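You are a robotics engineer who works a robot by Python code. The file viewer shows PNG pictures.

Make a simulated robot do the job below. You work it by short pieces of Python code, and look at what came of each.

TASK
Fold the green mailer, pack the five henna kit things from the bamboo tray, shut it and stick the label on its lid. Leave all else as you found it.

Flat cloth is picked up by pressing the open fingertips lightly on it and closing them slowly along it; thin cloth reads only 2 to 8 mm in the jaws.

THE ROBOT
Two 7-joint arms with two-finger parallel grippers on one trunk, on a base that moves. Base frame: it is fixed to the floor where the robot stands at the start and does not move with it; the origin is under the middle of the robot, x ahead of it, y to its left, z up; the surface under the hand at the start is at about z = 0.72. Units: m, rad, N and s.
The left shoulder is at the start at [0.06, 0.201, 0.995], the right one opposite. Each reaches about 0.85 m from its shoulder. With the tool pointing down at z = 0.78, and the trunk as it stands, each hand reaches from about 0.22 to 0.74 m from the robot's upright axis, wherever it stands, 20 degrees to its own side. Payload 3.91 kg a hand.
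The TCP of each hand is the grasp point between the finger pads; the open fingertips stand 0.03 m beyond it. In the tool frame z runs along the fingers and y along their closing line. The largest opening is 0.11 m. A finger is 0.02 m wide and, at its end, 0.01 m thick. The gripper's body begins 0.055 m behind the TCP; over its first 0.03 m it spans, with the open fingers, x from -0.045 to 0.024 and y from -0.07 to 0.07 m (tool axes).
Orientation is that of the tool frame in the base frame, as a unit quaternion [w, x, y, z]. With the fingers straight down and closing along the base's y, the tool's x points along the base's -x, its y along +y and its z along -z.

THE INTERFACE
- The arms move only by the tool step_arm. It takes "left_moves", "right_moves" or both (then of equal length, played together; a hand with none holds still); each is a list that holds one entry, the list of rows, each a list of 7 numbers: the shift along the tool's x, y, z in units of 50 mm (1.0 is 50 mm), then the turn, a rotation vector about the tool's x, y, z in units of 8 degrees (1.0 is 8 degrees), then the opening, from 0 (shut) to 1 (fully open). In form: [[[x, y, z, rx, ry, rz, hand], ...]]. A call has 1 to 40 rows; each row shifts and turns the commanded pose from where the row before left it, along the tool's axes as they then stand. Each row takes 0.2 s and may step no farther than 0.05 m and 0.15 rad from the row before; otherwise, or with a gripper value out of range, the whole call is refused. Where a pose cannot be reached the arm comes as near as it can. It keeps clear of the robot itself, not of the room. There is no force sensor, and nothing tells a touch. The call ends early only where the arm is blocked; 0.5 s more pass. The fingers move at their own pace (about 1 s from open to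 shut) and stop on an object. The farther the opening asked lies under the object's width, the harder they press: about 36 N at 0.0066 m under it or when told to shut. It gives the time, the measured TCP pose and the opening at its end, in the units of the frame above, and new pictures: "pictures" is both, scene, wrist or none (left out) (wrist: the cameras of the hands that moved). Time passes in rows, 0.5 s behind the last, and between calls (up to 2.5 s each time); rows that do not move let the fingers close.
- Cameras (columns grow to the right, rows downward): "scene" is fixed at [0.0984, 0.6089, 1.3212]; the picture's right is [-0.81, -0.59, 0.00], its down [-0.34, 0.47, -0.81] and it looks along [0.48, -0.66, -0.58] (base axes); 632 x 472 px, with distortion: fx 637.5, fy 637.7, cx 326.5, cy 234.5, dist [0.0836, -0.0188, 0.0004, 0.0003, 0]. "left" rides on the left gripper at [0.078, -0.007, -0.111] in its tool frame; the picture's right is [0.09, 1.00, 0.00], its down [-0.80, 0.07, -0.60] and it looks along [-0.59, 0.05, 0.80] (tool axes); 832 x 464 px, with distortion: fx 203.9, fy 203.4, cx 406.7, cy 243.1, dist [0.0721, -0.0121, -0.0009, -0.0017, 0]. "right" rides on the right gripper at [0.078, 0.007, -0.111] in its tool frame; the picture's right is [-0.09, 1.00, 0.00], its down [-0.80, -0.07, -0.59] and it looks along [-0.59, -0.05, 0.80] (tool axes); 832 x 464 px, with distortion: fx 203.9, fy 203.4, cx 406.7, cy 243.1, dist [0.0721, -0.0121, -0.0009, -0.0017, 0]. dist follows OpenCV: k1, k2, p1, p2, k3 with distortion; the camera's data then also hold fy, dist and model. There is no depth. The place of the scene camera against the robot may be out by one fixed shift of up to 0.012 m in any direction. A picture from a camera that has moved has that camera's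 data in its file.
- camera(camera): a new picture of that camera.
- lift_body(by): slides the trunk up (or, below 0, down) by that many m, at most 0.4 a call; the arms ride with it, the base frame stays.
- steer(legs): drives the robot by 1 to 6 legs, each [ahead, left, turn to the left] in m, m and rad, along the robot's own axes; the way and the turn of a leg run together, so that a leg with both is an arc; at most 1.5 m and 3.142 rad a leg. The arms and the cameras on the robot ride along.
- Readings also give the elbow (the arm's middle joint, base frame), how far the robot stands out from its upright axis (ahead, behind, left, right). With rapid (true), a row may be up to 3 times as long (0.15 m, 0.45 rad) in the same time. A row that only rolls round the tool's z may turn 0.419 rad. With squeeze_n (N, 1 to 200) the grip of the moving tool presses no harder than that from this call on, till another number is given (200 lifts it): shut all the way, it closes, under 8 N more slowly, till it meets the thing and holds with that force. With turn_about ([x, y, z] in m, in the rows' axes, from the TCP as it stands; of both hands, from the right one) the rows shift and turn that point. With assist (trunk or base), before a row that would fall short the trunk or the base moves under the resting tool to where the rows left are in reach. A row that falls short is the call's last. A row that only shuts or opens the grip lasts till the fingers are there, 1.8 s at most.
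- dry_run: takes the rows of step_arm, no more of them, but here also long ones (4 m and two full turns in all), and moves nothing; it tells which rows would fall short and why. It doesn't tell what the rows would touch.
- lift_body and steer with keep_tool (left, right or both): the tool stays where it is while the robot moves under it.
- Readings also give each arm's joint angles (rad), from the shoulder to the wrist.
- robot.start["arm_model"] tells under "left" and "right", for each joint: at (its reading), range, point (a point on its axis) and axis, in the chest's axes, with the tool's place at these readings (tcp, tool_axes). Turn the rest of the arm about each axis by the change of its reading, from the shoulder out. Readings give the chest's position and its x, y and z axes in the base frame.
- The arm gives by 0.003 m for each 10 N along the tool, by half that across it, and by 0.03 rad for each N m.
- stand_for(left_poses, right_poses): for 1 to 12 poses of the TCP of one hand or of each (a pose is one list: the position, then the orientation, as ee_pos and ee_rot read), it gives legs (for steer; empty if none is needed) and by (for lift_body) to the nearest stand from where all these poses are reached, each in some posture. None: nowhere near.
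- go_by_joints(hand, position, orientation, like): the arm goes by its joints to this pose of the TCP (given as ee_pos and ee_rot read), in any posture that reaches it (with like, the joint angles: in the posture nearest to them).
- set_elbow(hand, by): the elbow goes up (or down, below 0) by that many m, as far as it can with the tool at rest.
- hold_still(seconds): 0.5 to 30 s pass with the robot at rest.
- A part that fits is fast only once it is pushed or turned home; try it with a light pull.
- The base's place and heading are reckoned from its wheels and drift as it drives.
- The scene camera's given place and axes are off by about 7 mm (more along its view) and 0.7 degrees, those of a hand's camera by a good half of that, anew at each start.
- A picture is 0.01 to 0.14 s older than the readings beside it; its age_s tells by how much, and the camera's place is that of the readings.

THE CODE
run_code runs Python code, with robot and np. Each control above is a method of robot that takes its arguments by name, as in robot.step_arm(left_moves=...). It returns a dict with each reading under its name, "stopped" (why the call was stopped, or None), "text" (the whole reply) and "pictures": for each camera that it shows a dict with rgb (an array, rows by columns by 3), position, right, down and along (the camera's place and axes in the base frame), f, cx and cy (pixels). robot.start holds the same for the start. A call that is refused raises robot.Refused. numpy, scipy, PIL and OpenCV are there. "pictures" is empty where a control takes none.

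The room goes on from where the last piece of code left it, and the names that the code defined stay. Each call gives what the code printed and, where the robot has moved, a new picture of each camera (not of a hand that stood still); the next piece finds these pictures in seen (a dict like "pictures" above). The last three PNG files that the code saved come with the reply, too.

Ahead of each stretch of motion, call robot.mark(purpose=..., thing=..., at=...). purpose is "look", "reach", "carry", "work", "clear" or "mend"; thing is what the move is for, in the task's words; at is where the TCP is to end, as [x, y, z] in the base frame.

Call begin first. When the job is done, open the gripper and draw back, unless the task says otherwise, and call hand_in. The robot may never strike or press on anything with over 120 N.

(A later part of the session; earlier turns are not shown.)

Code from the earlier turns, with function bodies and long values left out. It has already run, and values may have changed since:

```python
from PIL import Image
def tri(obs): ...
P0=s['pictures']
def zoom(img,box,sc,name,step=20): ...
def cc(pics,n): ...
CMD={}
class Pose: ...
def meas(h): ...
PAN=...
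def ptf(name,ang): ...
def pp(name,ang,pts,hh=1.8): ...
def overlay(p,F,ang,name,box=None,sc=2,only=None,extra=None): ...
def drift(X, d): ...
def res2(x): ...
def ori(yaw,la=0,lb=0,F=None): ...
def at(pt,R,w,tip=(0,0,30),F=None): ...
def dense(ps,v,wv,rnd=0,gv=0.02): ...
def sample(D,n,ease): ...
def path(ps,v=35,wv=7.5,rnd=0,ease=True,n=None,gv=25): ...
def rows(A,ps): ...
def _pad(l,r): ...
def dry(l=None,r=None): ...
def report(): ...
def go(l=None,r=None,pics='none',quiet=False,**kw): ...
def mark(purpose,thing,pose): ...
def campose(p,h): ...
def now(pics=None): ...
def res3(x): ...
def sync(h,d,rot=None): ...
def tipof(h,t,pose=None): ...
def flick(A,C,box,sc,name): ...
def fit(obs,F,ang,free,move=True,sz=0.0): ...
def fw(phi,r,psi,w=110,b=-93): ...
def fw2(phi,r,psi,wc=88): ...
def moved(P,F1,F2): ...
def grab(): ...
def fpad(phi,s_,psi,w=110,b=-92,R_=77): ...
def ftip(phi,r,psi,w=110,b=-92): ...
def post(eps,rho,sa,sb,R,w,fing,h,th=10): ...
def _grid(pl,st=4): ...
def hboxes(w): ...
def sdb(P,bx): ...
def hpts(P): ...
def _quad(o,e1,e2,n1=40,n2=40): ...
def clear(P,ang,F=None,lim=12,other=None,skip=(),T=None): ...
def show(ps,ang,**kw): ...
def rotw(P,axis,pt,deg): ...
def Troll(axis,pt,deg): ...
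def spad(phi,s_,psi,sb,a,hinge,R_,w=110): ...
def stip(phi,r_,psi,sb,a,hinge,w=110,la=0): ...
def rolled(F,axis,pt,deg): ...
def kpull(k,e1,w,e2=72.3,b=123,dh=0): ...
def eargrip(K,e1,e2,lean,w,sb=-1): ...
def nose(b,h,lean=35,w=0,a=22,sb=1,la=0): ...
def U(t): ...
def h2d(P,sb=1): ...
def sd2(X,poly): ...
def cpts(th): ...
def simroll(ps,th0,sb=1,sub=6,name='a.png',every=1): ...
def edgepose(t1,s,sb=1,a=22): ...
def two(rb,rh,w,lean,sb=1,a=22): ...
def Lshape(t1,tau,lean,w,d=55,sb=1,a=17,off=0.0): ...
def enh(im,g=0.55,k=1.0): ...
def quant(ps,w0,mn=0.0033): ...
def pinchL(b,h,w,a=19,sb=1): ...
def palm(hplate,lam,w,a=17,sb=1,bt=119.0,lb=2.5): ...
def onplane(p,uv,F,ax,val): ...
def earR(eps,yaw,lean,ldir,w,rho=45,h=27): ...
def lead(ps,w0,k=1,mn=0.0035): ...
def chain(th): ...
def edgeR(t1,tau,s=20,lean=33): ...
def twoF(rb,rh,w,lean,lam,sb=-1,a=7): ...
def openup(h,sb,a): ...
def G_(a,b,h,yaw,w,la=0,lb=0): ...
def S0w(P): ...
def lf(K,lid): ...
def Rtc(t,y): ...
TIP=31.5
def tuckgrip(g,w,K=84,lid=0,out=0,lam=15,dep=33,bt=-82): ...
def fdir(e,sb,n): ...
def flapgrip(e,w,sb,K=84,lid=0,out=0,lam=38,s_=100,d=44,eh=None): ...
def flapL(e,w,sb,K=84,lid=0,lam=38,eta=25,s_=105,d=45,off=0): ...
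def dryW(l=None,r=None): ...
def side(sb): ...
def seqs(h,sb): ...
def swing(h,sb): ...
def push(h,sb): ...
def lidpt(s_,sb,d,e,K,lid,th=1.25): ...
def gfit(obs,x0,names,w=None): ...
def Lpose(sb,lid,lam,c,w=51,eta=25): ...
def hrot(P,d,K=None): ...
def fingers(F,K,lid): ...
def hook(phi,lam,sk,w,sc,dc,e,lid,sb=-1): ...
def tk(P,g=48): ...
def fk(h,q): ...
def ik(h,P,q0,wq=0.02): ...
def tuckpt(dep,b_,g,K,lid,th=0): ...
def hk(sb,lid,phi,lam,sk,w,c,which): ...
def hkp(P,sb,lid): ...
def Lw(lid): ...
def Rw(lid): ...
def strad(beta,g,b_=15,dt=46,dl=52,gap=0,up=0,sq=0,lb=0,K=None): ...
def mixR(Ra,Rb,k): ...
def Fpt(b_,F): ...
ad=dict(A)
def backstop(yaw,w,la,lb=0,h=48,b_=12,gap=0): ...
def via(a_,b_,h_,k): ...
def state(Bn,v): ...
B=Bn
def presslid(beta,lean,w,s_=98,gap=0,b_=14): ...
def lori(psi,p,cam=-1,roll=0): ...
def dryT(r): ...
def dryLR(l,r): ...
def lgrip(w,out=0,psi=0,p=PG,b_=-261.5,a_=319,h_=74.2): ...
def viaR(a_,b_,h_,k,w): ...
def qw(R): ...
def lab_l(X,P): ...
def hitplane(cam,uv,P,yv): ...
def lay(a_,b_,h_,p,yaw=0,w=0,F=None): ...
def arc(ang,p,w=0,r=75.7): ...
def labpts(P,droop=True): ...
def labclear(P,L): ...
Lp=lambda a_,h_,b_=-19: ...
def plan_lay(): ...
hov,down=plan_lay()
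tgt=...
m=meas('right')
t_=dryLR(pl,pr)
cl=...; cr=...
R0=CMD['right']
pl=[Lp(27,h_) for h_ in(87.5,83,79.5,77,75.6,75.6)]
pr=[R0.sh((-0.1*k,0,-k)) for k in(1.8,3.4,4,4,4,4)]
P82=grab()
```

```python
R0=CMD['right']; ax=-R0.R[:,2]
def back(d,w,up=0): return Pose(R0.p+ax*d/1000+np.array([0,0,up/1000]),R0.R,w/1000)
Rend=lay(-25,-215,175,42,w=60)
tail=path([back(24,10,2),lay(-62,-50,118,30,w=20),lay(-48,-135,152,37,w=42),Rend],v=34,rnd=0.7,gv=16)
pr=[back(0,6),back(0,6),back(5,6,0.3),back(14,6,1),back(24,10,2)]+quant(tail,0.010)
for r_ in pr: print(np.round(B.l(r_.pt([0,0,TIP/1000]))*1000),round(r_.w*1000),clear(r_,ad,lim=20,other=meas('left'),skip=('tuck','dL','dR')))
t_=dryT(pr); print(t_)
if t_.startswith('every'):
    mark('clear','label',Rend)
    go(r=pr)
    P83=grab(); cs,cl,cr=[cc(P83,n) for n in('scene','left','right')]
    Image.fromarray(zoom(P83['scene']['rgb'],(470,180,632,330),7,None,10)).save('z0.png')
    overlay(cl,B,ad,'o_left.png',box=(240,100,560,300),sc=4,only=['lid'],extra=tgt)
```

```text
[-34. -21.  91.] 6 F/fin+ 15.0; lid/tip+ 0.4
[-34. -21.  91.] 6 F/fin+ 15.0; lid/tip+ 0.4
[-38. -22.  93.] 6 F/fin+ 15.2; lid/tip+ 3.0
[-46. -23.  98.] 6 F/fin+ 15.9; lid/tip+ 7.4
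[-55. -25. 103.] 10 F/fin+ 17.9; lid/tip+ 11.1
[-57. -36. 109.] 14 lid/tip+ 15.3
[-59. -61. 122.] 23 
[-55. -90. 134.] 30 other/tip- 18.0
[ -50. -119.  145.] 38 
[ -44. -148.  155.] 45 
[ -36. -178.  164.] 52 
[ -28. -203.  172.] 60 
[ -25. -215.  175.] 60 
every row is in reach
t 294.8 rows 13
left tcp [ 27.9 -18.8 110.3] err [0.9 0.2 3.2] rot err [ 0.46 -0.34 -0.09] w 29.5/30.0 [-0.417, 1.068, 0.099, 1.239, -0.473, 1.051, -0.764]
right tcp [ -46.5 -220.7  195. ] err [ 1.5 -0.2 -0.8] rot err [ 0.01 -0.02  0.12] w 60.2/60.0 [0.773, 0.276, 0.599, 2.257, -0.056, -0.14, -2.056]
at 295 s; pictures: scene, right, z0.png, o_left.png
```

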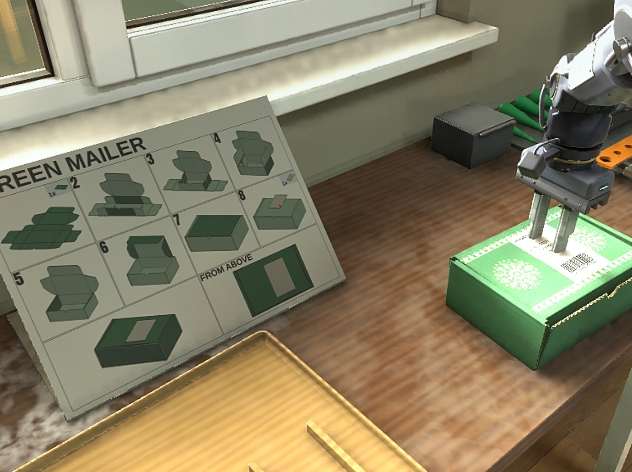

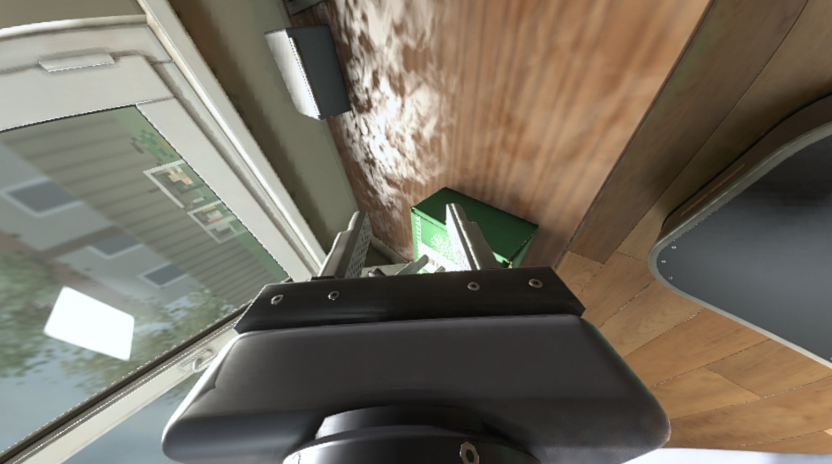

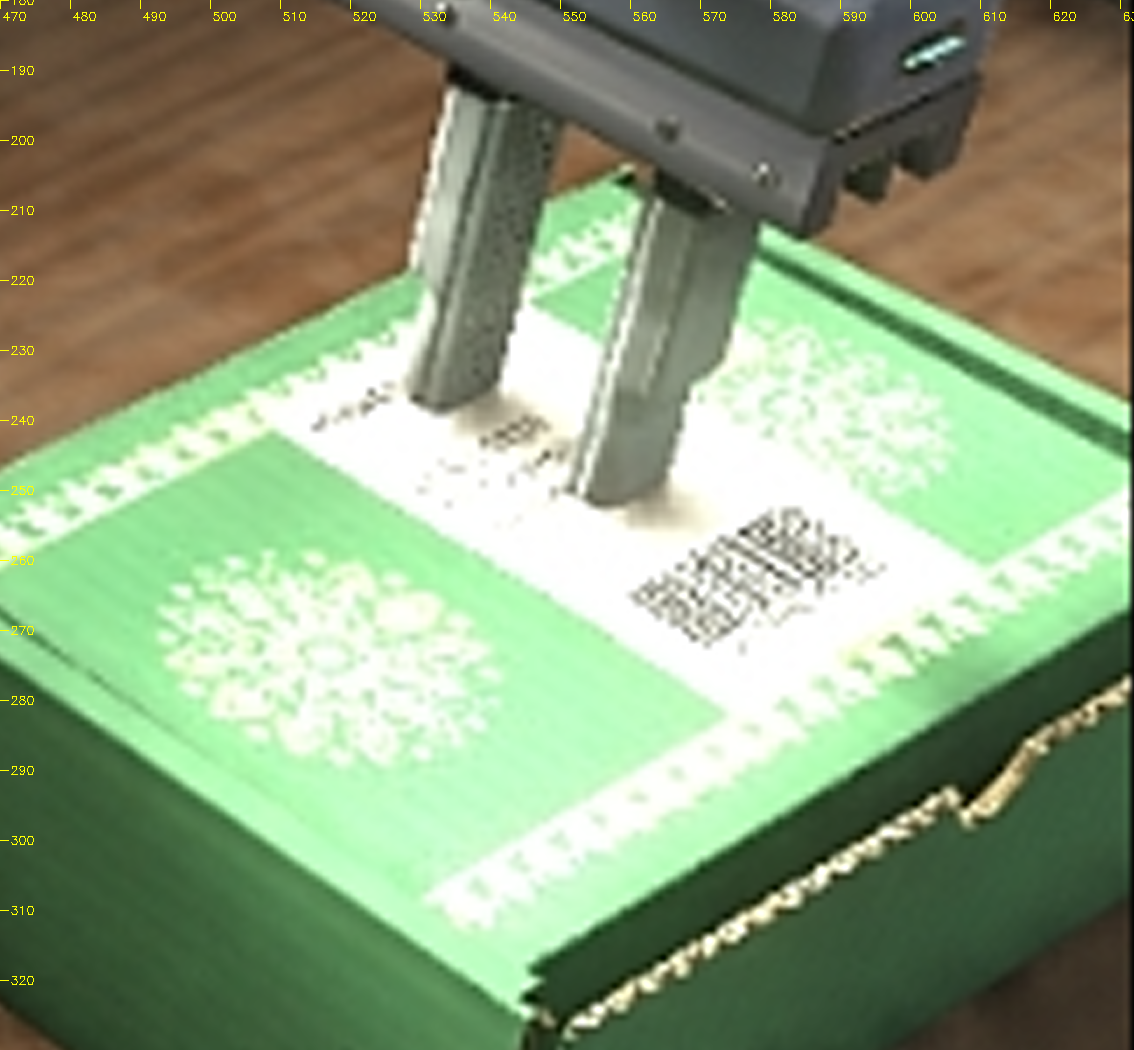

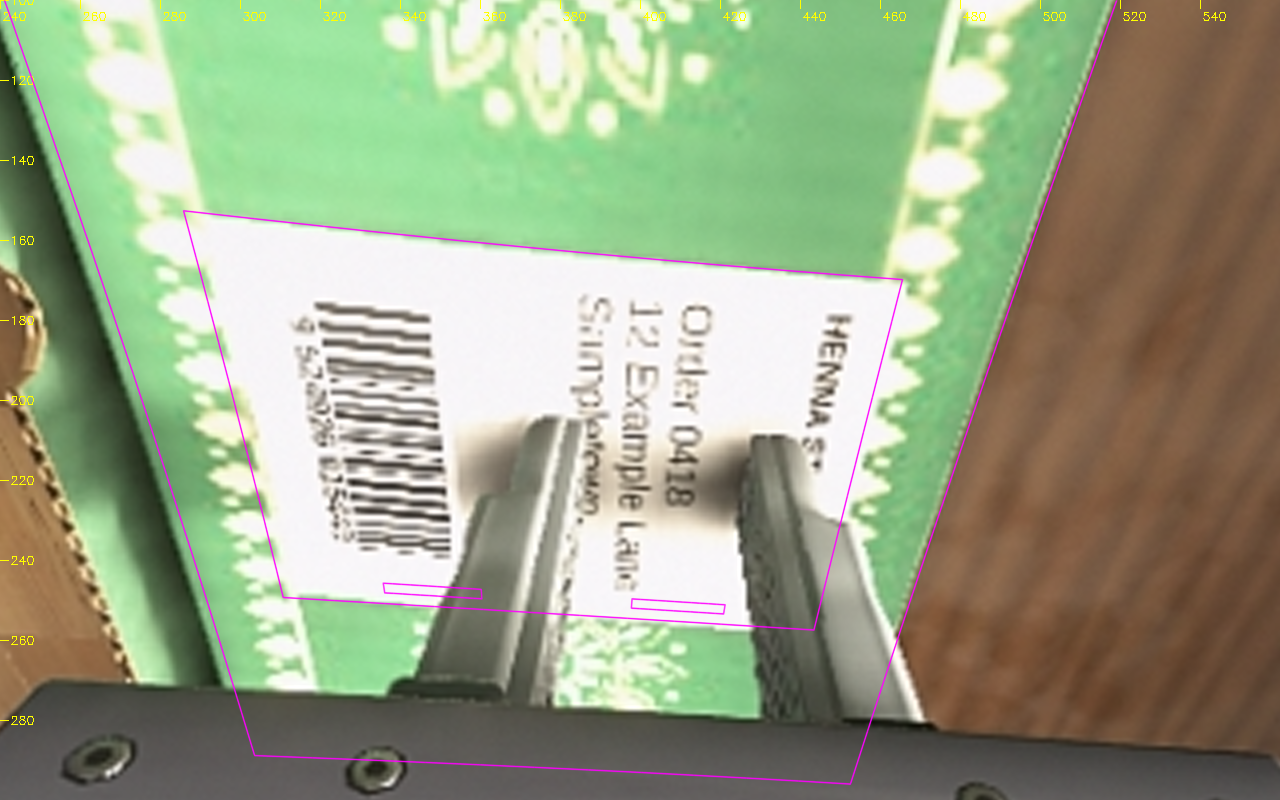

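```python
import inspect
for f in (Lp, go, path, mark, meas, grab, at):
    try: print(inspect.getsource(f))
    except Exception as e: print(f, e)
print(CMD)
```

```text
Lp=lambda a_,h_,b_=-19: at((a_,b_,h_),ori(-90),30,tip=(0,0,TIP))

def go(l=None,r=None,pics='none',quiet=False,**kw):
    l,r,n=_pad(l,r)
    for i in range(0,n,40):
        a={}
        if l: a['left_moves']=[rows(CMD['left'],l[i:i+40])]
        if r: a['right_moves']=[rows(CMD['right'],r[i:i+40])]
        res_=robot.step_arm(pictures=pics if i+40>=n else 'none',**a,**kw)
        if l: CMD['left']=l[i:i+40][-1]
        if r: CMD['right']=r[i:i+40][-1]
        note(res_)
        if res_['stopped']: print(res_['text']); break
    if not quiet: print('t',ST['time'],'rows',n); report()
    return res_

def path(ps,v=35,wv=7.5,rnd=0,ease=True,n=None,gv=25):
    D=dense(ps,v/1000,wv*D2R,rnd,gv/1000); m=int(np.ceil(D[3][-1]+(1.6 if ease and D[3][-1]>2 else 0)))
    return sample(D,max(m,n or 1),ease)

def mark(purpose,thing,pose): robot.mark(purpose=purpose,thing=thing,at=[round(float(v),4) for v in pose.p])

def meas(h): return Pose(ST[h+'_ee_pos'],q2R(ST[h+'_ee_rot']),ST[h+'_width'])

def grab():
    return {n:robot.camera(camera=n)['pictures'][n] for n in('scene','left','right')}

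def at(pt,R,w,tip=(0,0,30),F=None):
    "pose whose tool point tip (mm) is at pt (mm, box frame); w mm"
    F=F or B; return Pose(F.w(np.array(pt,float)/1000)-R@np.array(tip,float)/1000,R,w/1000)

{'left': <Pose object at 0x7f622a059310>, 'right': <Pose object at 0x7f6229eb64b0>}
at 295 s; pictures: none, as the robot has not moved
```

```python
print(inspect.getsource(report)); print(TIP)
c=CMD['left']
ps=[c, Lp(27,84), Lp(22,87), Lp(-6,87), Lp(-11,84), Lp(-11,73)]
mark('work','label',ps[-1])
l=path(ps[:5],v=22,rnd=0.003)+path(ps[4:],v=5)
print(len(l))
r=go(l=l,pics='both')
```

```text
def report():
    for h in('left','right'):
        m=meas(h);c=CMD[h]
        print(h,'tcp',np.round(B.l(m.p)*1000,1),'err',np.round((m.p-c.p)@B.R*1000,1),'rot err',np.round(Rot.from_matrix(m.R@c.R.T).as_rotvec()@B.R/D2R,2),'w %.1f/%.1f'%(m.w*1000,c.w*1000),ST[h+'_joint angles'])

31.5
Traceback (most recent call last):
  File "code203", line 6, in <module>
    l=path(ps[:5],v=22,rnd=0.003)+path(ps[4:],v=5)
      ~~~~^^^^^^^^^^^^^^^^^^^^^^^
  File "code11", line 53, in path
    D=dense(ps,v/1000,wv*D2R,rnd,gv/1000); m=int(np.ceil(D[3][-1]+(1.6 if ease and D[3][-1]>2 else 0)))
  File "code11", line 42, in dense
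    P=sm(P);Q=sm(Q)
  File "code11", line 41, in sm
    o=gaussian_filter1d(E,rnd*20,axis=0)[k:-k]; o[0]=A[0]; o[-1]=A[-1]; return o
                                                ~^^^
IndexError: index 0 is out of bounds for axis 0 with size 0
at 295 s; pictures: none, as the robot has not moved
```

```python
l=path(ps[:5],v=22,rnd=0.3)+path(ps[4:],v=5)
print(len(l))
for p in l: print(np.round(B.l(p.p)*1000,1))
```

```text
8
[ 24.3 -19.  114.7]
[ 11.  -19.  118.4]
[ -3.3 -19.  117.8]
[-11.  -19.  115.5]
[-11.  -19.  113.5]
[-11. -19. 110.]
[-11.  -19.  106.5]
[-11.  -19.  104.5]
at 295 s; pictures: none, as the robot has not moved
```

```python
l=[Lp(27,81),Lp(24,86),Lp(12,87),Lp(-2,87),Lp(-10,85.5),Lp(-11,82),Lp(-11,78.5),Lp(-11,75.5),Lp(-11,73.5),Lp(-11,73.5)]
mark('work','label',l[-1])
r=go(l=l,pics='both')
```

```text
t 297.0 rows 10
left tcp [-11.2 -19.5 109.3] err [-0.2 -0.5  4.3] rot err [ 0.16 -0.55 -0.  ] w 29.6/30.0 [-0.452, 1.002, 0.093, 1.405, -0.48, 0.967, -0.689]
right tcp [ -46.8 -220.6  195.1] err [ 1.3 -0.1 -0.7] rot err [ 0.16 -0.18  0.25] w 60.2/60.0 [0.771, 0.278, 0.597, 2.258, -0.054, -0.143, -2.056]
at 297 s; pictures: scene, left
```

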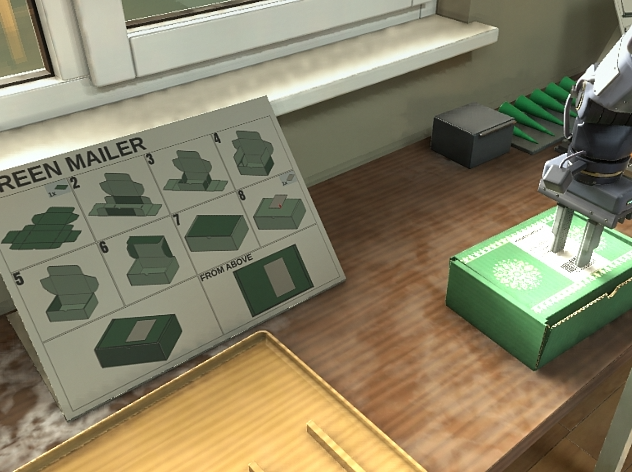

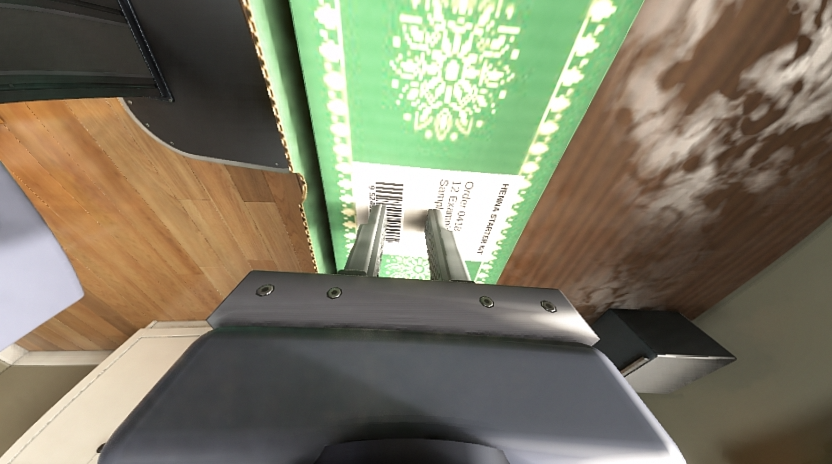

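```python
c=CMD['left']
pe=at((-11,60,190),ori(-90),110,tip=(0,0,TIP))
p1=Lp(-11,100)
l=path([c,p1,pe],v=35,rnd=0.5,gv=30)
cr=CMD['right']
rr=path([cr,Pose(cr.p,cr.R,0.11)],n=len(l))
for p in l: print(np.round(B.l(p.p)*1000,1),round(p.w*1000))
print(len(l),len(rr))
print(dryLR(l,rr))
```

```text
[-11.  -17.6 118.1] 30
[-11.   -6.8 144. ] 41
[-11.   12.7 167.6] 62
[-11.   32.9 190.6] 83
[-11.   51.4 211.8] 101
[-11.   60.  221.5] 110
6 6
every row is in reach
at 297 s; pictures: scene
```

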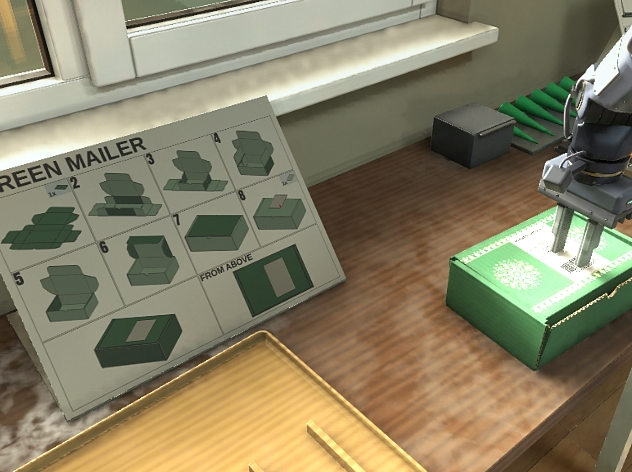

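```python
pe=at((-11,20,200),ori(-90),110,tip=(0,0,TIP))
l=path([c,Lp(-11,104),pe],v=32,rnd=0.3,gv=30)
mark('clear','label',l[-1])
r=go(l=l,pics='none')
P84=grab()
from PIL import Image
im=Image.fromarray(P84['scene']['rgb']).crop((400,150,632,400)).resize((928,1000),Image.LANCZOS); im.save('s.png')
im=Image.fromarray(P84['left']['rgb']).crop((216,0,616,300)).resize((1200,900),Image.LANCZOS); im.save('l.png')
Image.fromarray(P84['right']['rgb']).save('r.png')
```

```text
t 298.6 rows 6
left tcp [-12.1  20.2 230. ] err [-1.1  0.2 -1.5] rot err [ 0.34 -0.11 -0.16] w 110.0/110.0 [-0.435, 0.752, 0.138, 1.389, -0.424, 1.223, -0.785]
right tcp [ -46.4 -220.5  195.1] err [ 1.7 -0.  -0.7] rot err [ 0.16 -0.18  0.25] w 60.2/60.0 [0.773, 0.276, 0.599, 2.258, -0.056, -0.141, -2.054]
at 299 s; pictures: scene, left, s.png, l.png, r.png
```

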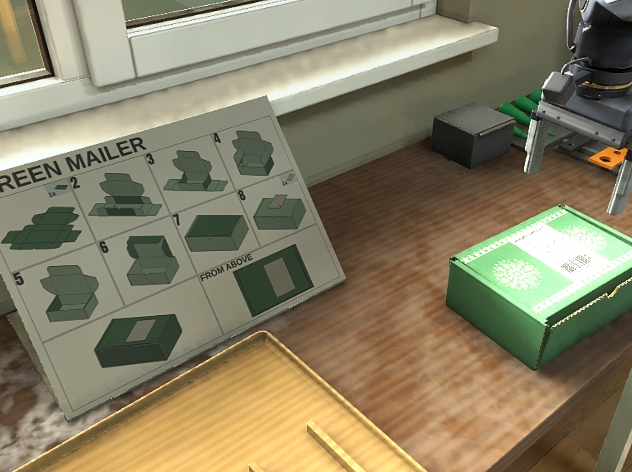

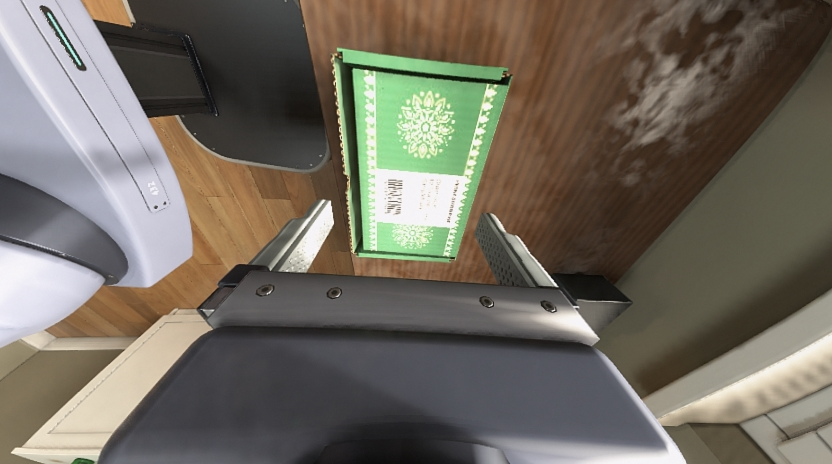

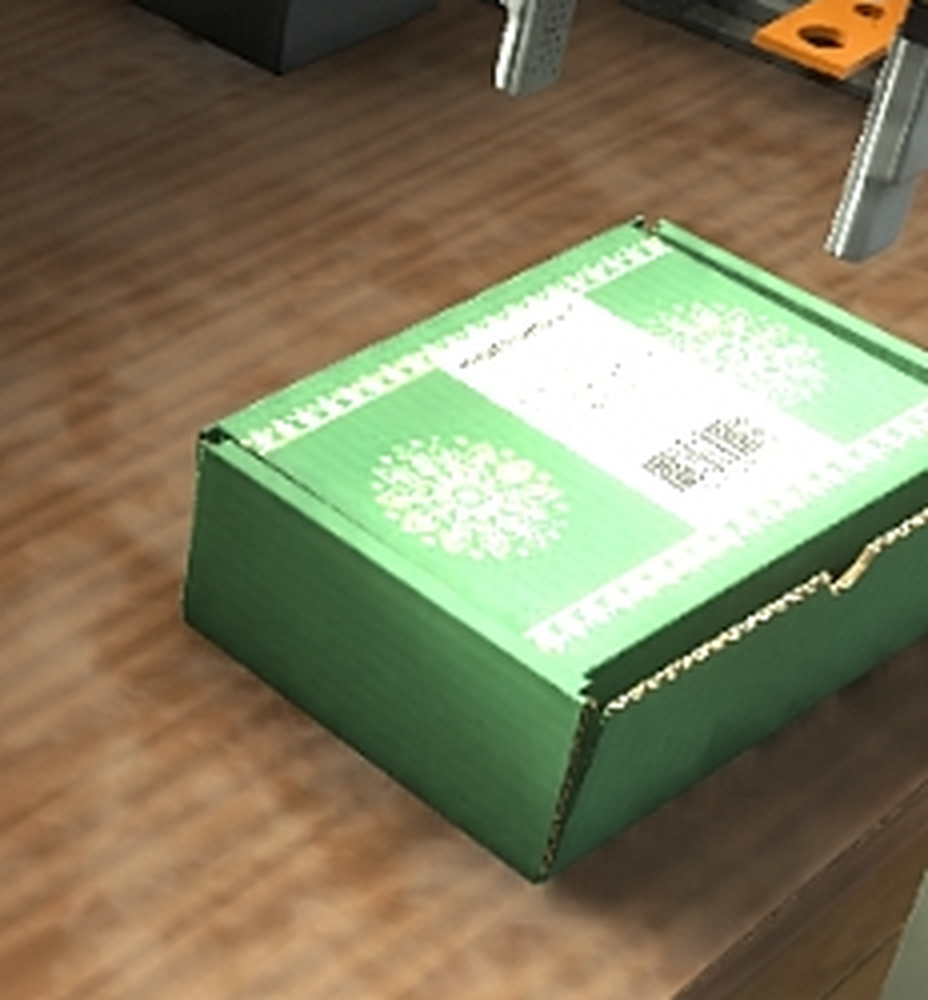

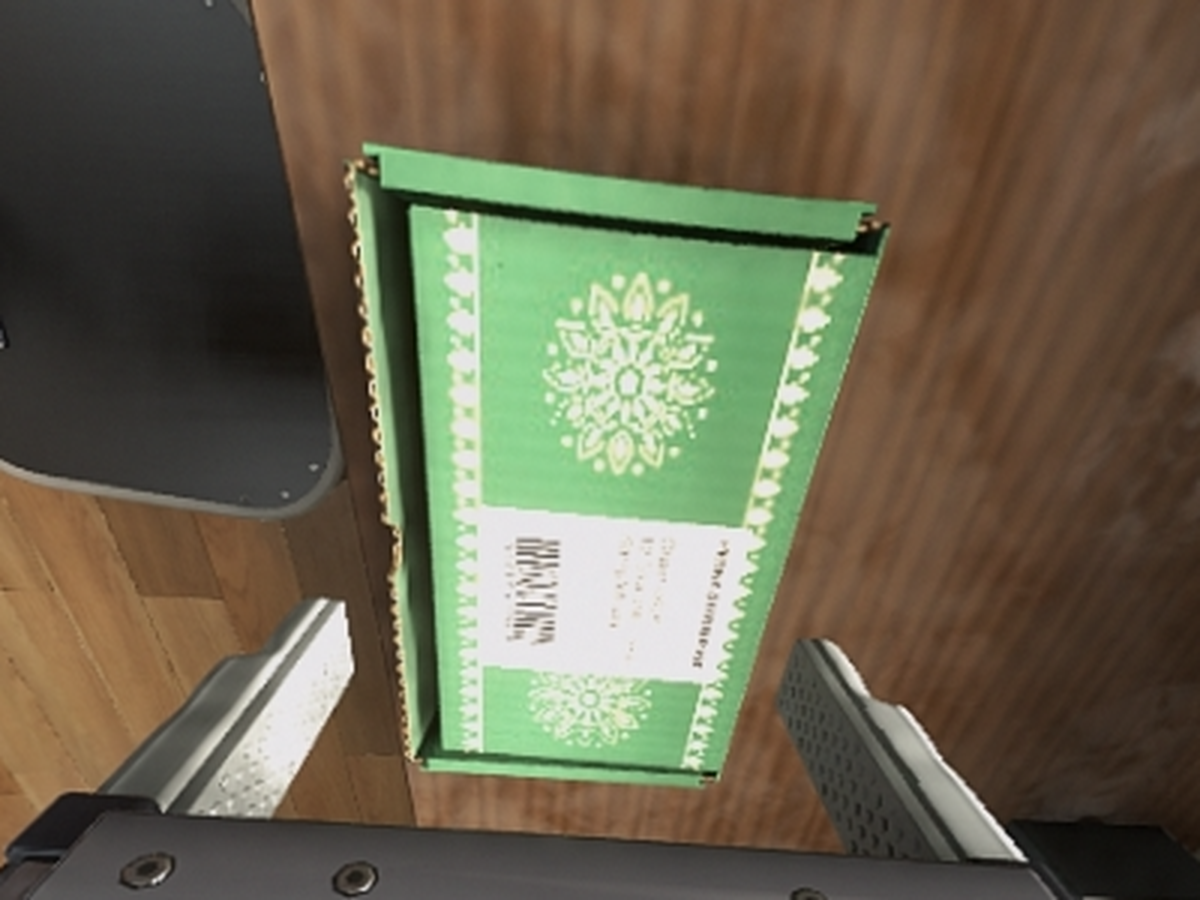

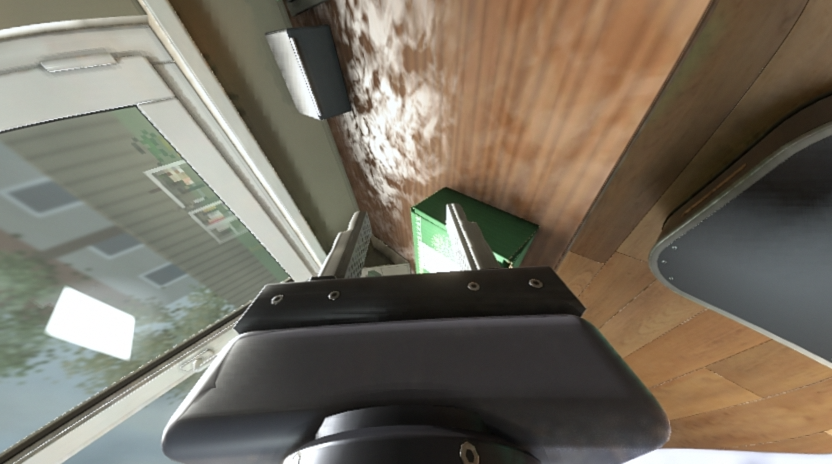

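```python
a2=dict(ad); a2['lid']=ad['lid']+1.6
a3=dict(ad); a3['lid']=ad['lid']+3.2
print([n for n in PAN])
ims=[overlay(cc(P84,'left'),B,a_,None,(320,30,530,280),4,['lid','sL','sR']) for a_ in (ad,a2,a3)]
Image.fromarray(np.concatenate(ims[:2],1)).save('l.png')
ims=[overlay(cc(P84,'scene'),B,a_,None,(440,190,632,380),4,['lid','sL','sR']) for a_ in (ad,a2,a3)]
Image.fromarray(np.concatenate(ims[:2],1)).save('s.png')
for a_ in (ad,a2,a3): print(np.round(pp('lid',a_,PAN['lid'][3]),1))
```

```text
['base', 'F', 'K', 'eFL', 'eFR', 'eKL', 'eKR', 'oL', 'sL', 'iL', 'oR', 'sR', 'iR', 'lid', 'dL', 'dR', 'tuck']
[[  84.5 -110.    77.4]
 [ -66.5 -110.    77.4]
 [ -66.5  110.    77.4]
 [  84.5  110.    77.4]]
[[  84.5 -110.    77.4]
 [ -66.4 -110.    73.2]
 [ -66.4  110.    73.2]
 [  84.5  110.    77.4]]
[[  84.6 -110.    77.4]
 [ -66.2 -110.    69. ]
 [ -66.2  110.    69. ]
 [  84.6  110.    77.4]]
at 299 s; pictures: l.png, s.png
```

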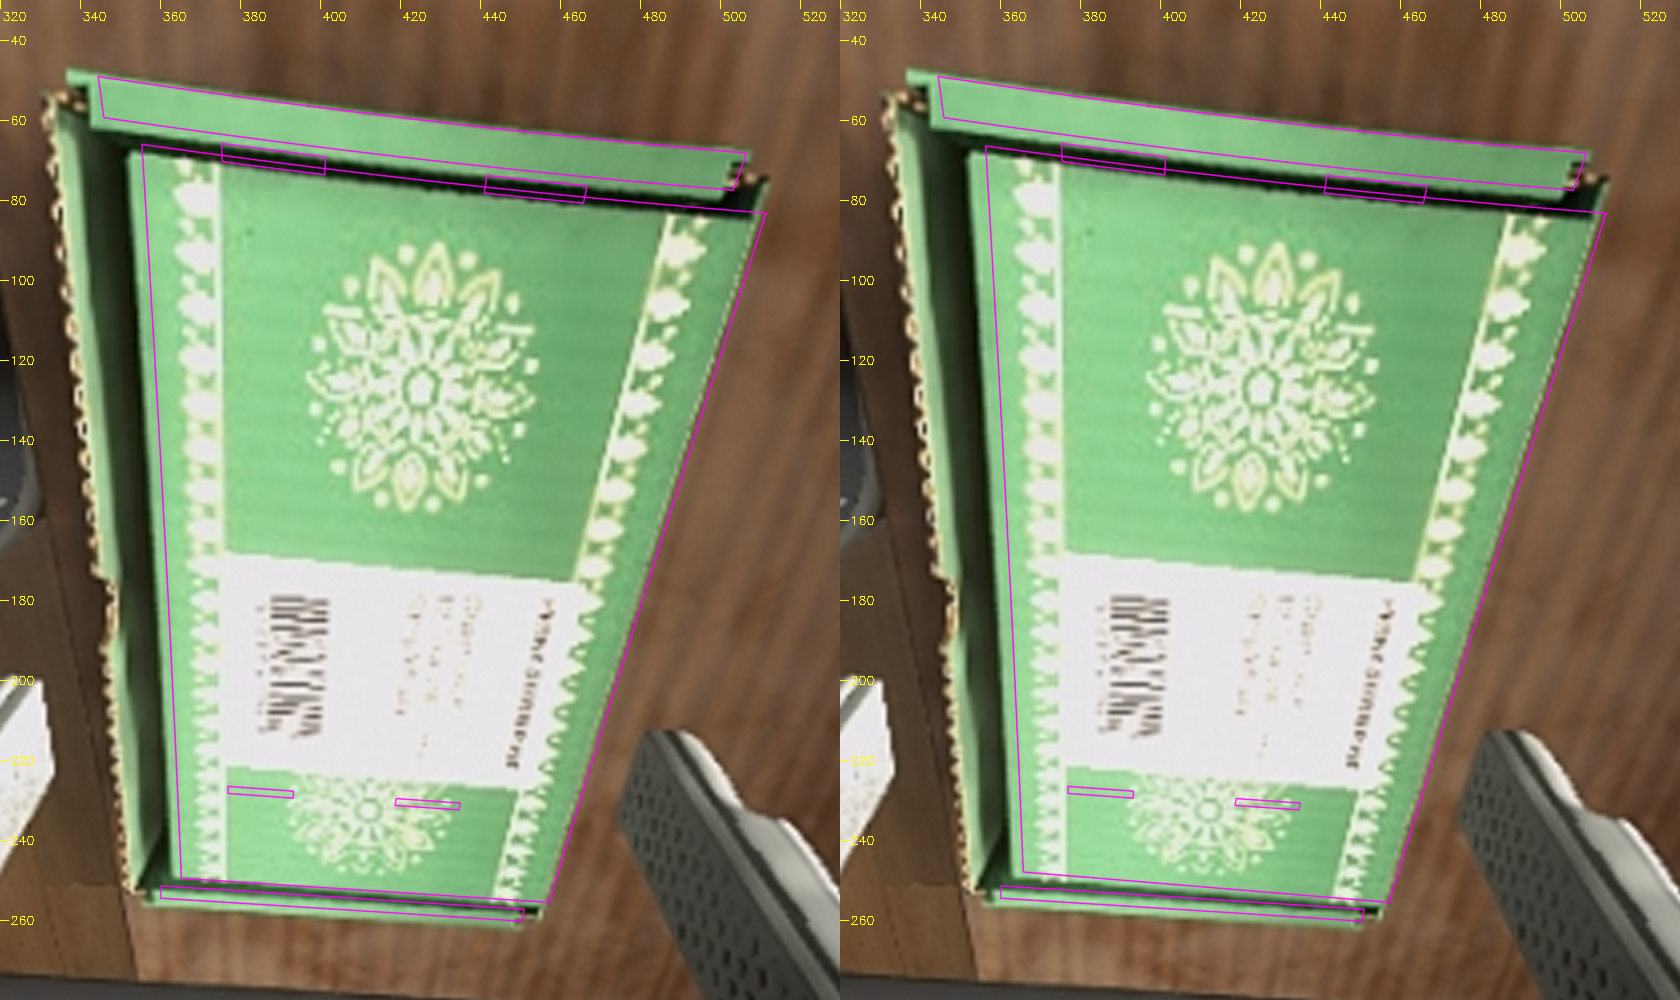

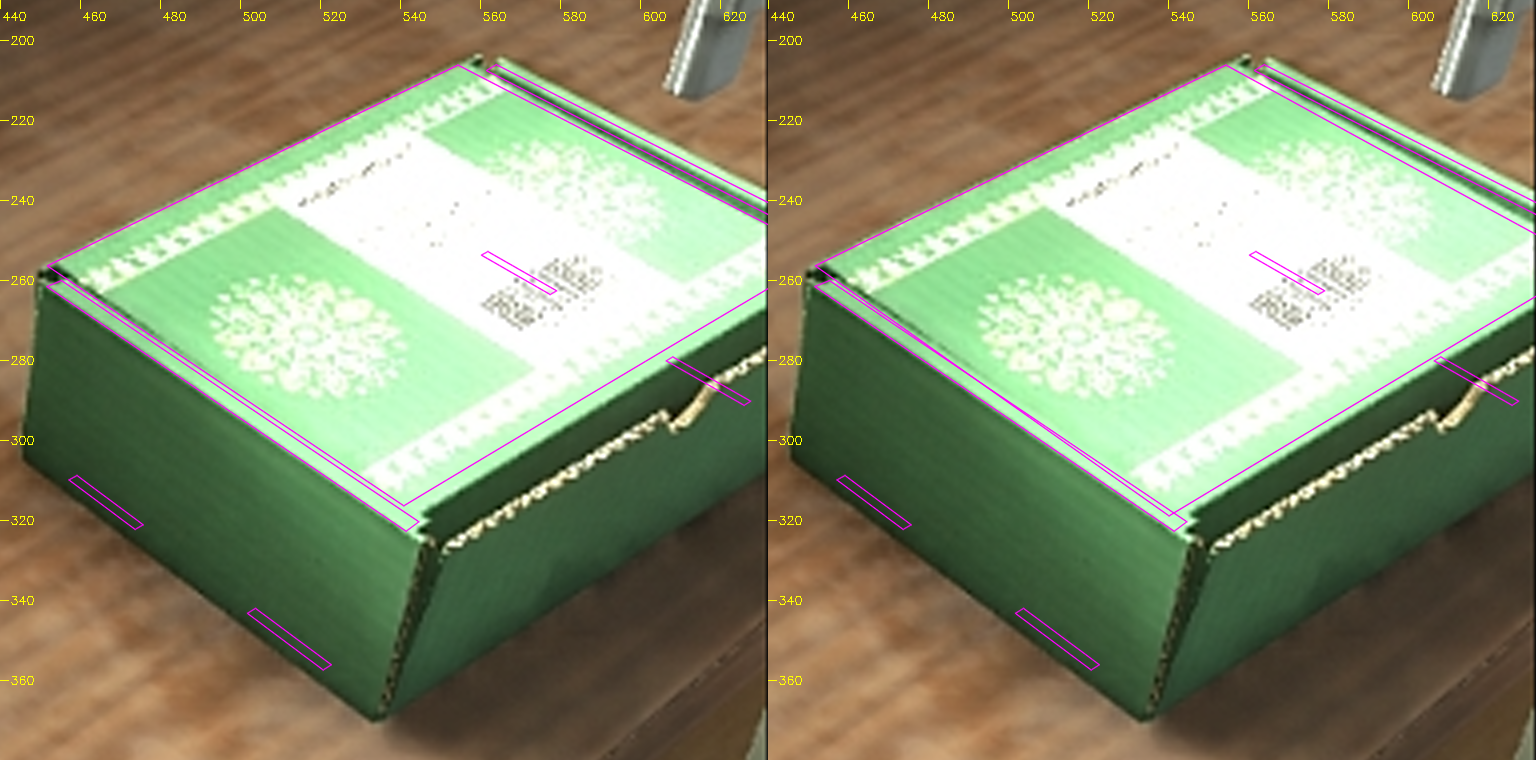

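```python
c=CMD['left']
Lq=lambda h_: at((-29,-19,h_),ori(-90),4,tip=(0,0,TIP))
l=path([c,Lq(102),Lq(83)],v=24,rnd=0.4,gv=24)+[Lq(79),Lq(76),Lq(73.5),Lq(73.2),Lq(73.2)]
for p in l: print(np.round(B.l(p.p)*1000,1),round(p.w*1000))
mark('work','label',l[-1])
r=go(l=l,pics='both')
```

```text
[-12.5  16.7 223.1] 101
[-15.9   9.4 204.9] 81
[-19.7   1.2 184.2] 59
[-23.5  -7.1 163.5] 36
[-27.2 -15.1 142.6] 14
[-28.9 -18.7 123.4] 4
[-29.  -19.  114.5] 4
[-29.  -19.  110.5] 4
[-29.  -19.  107.5] 4
[-29. -19. 105.] 4
[-29.  -19.  104.7] 4
[-29.  -19.  104.7] 4
t 301.0 rows 12
left tcp [-30.5 -19.9 110.4] err [-1.5 -0.9  5.7] rot err [ 0.25 -0.04 -0.16] w 4.3/4.0 [-0.468, 0.974, 0.096, 1.477, -0.483, 0.935, -0.654]
right tcp [ -46.7 -220.8  195. ] err [ 1.3 -0.3 -0.8] rot err [ 0.16 -0.18  0.25] w 60.2/60.0 [0.771, 0.278, 0.597, 2.258, -0.054, -0.143, -2.056]
at 301 s; pictures: scene, left
```

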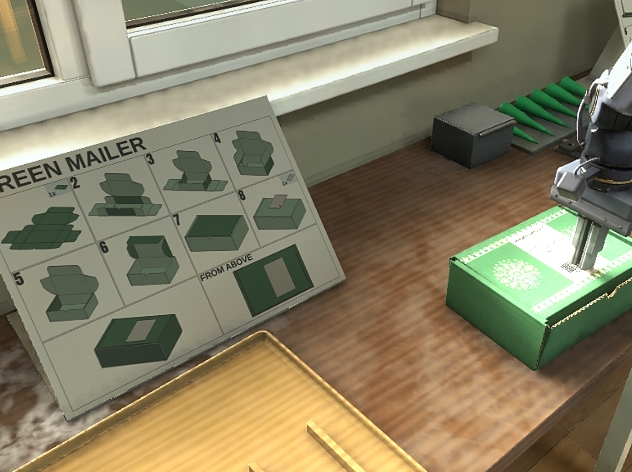

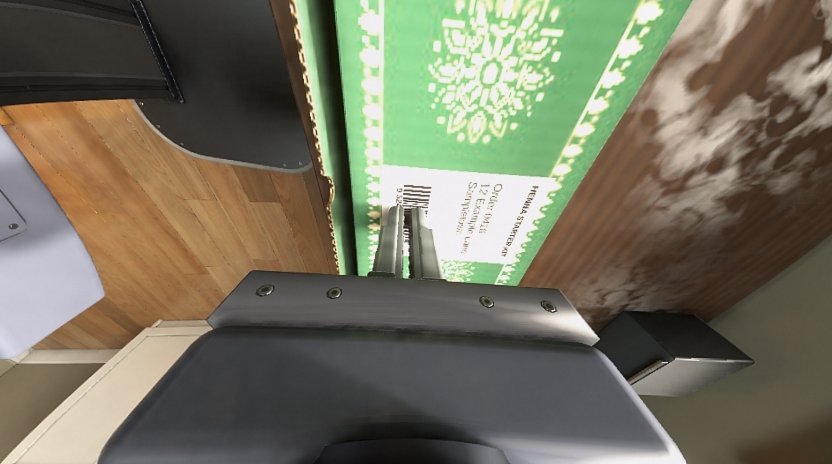

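```python
c=CMD['left']
pe=at((-29,10,205),ori(-90),110,tip=(0,0,TIP))
l=path([c,Lq(100),pe],v=30,rnd=0.3,gv=28)
mark('clear','label',l[-1])
r=go(l=l,pics='none')
P85=grab()
A=Image.fromarray(P85['scene']['rgb']).crop((400,60,632,400)).resize((696,1020),Image.LANCZOS); A.save('s.png')
Image.fromarray(P85['left']['rgb']).crop((266,0,566,300)).resize((900,900),Image.LANCZOS).save('l.png')
Image.fromarray(P0['scene']['rgb']).save('start.png')
```

```text
t 302.9 rows 7
left tcp [-29.9   9.3 237.1] err [-0.9 -0.7  0.6] rot err [ 0.41 -0.02 -0.16] w 110.1/110.0 [-0.468, 0.733, 0.147, 1.421, -0.419, 1.225, -0.742]
right tcp [ -46.3 -220.7  195. ] err [ 1.7 -0.2 -0.8] rot err [ 0.05 -0.04  0.04] w 60.2/60.0 [0.773, 0.276, 0.599, 2.258, -0.054, -0.141, -2.054]
at 303 s; pictures: scene, left, s.png, l.png, start.png
```

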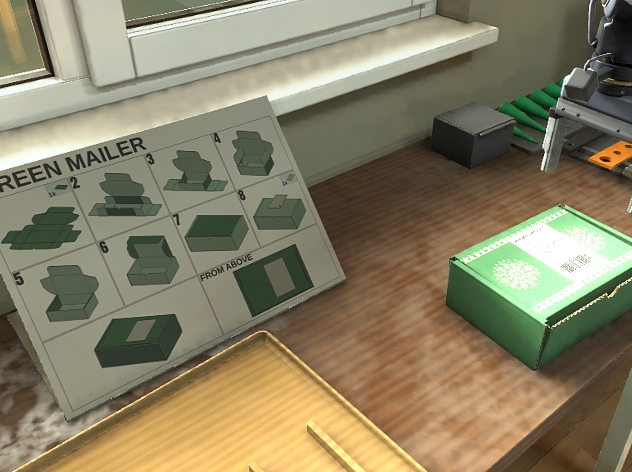

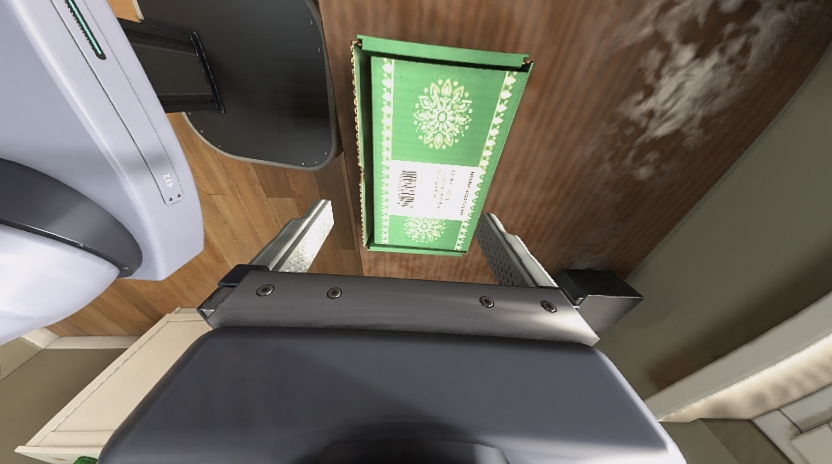

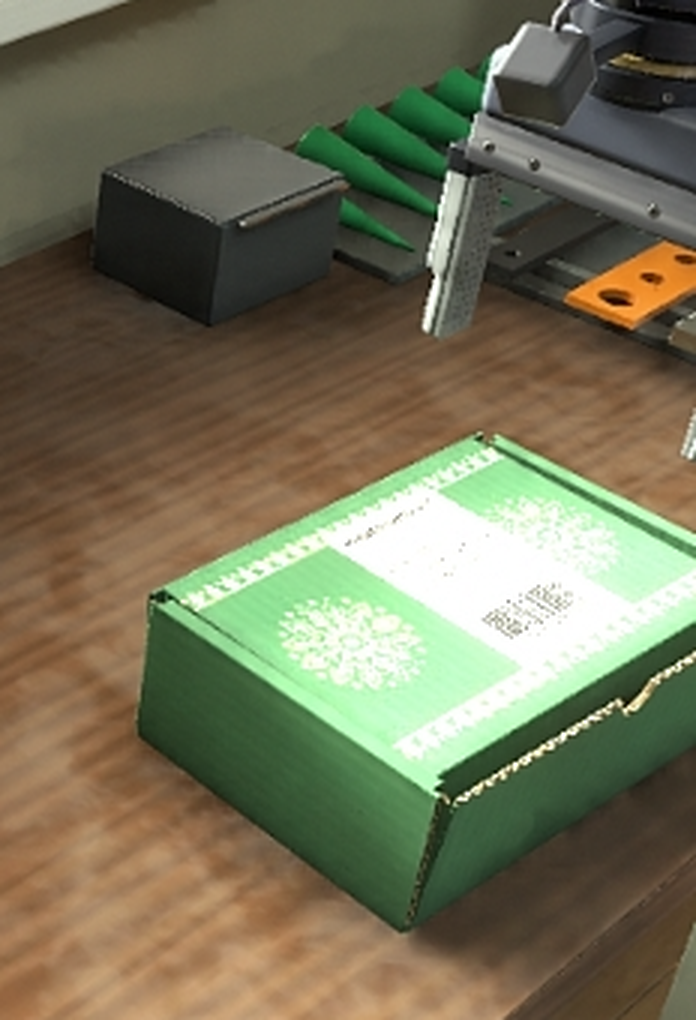

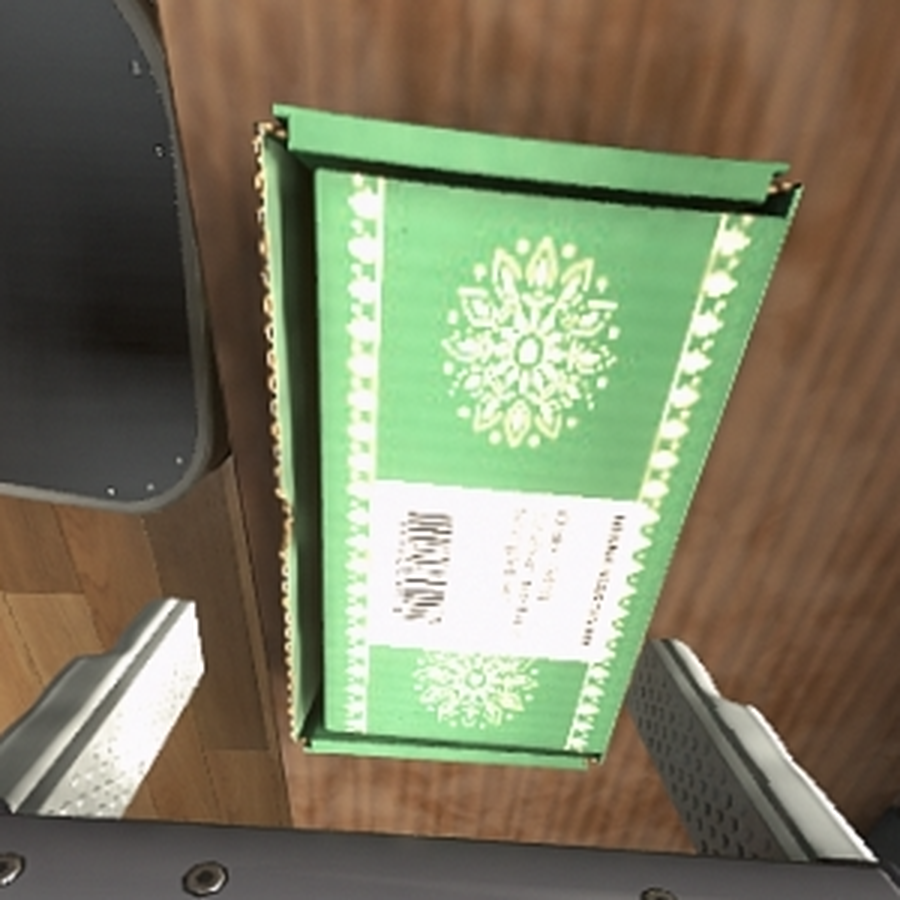

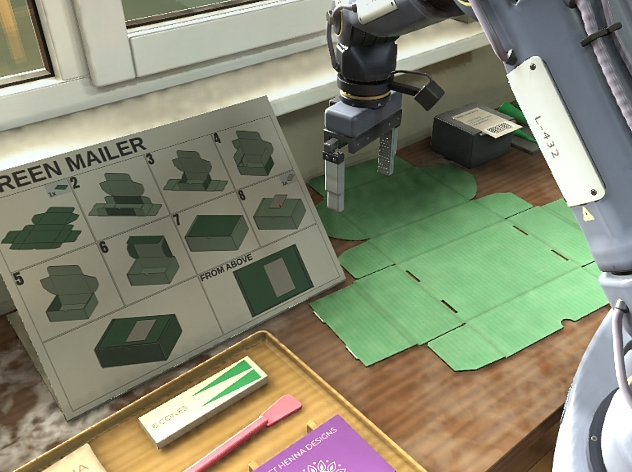

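Request:
hand_in()

```text
Handed in.
```

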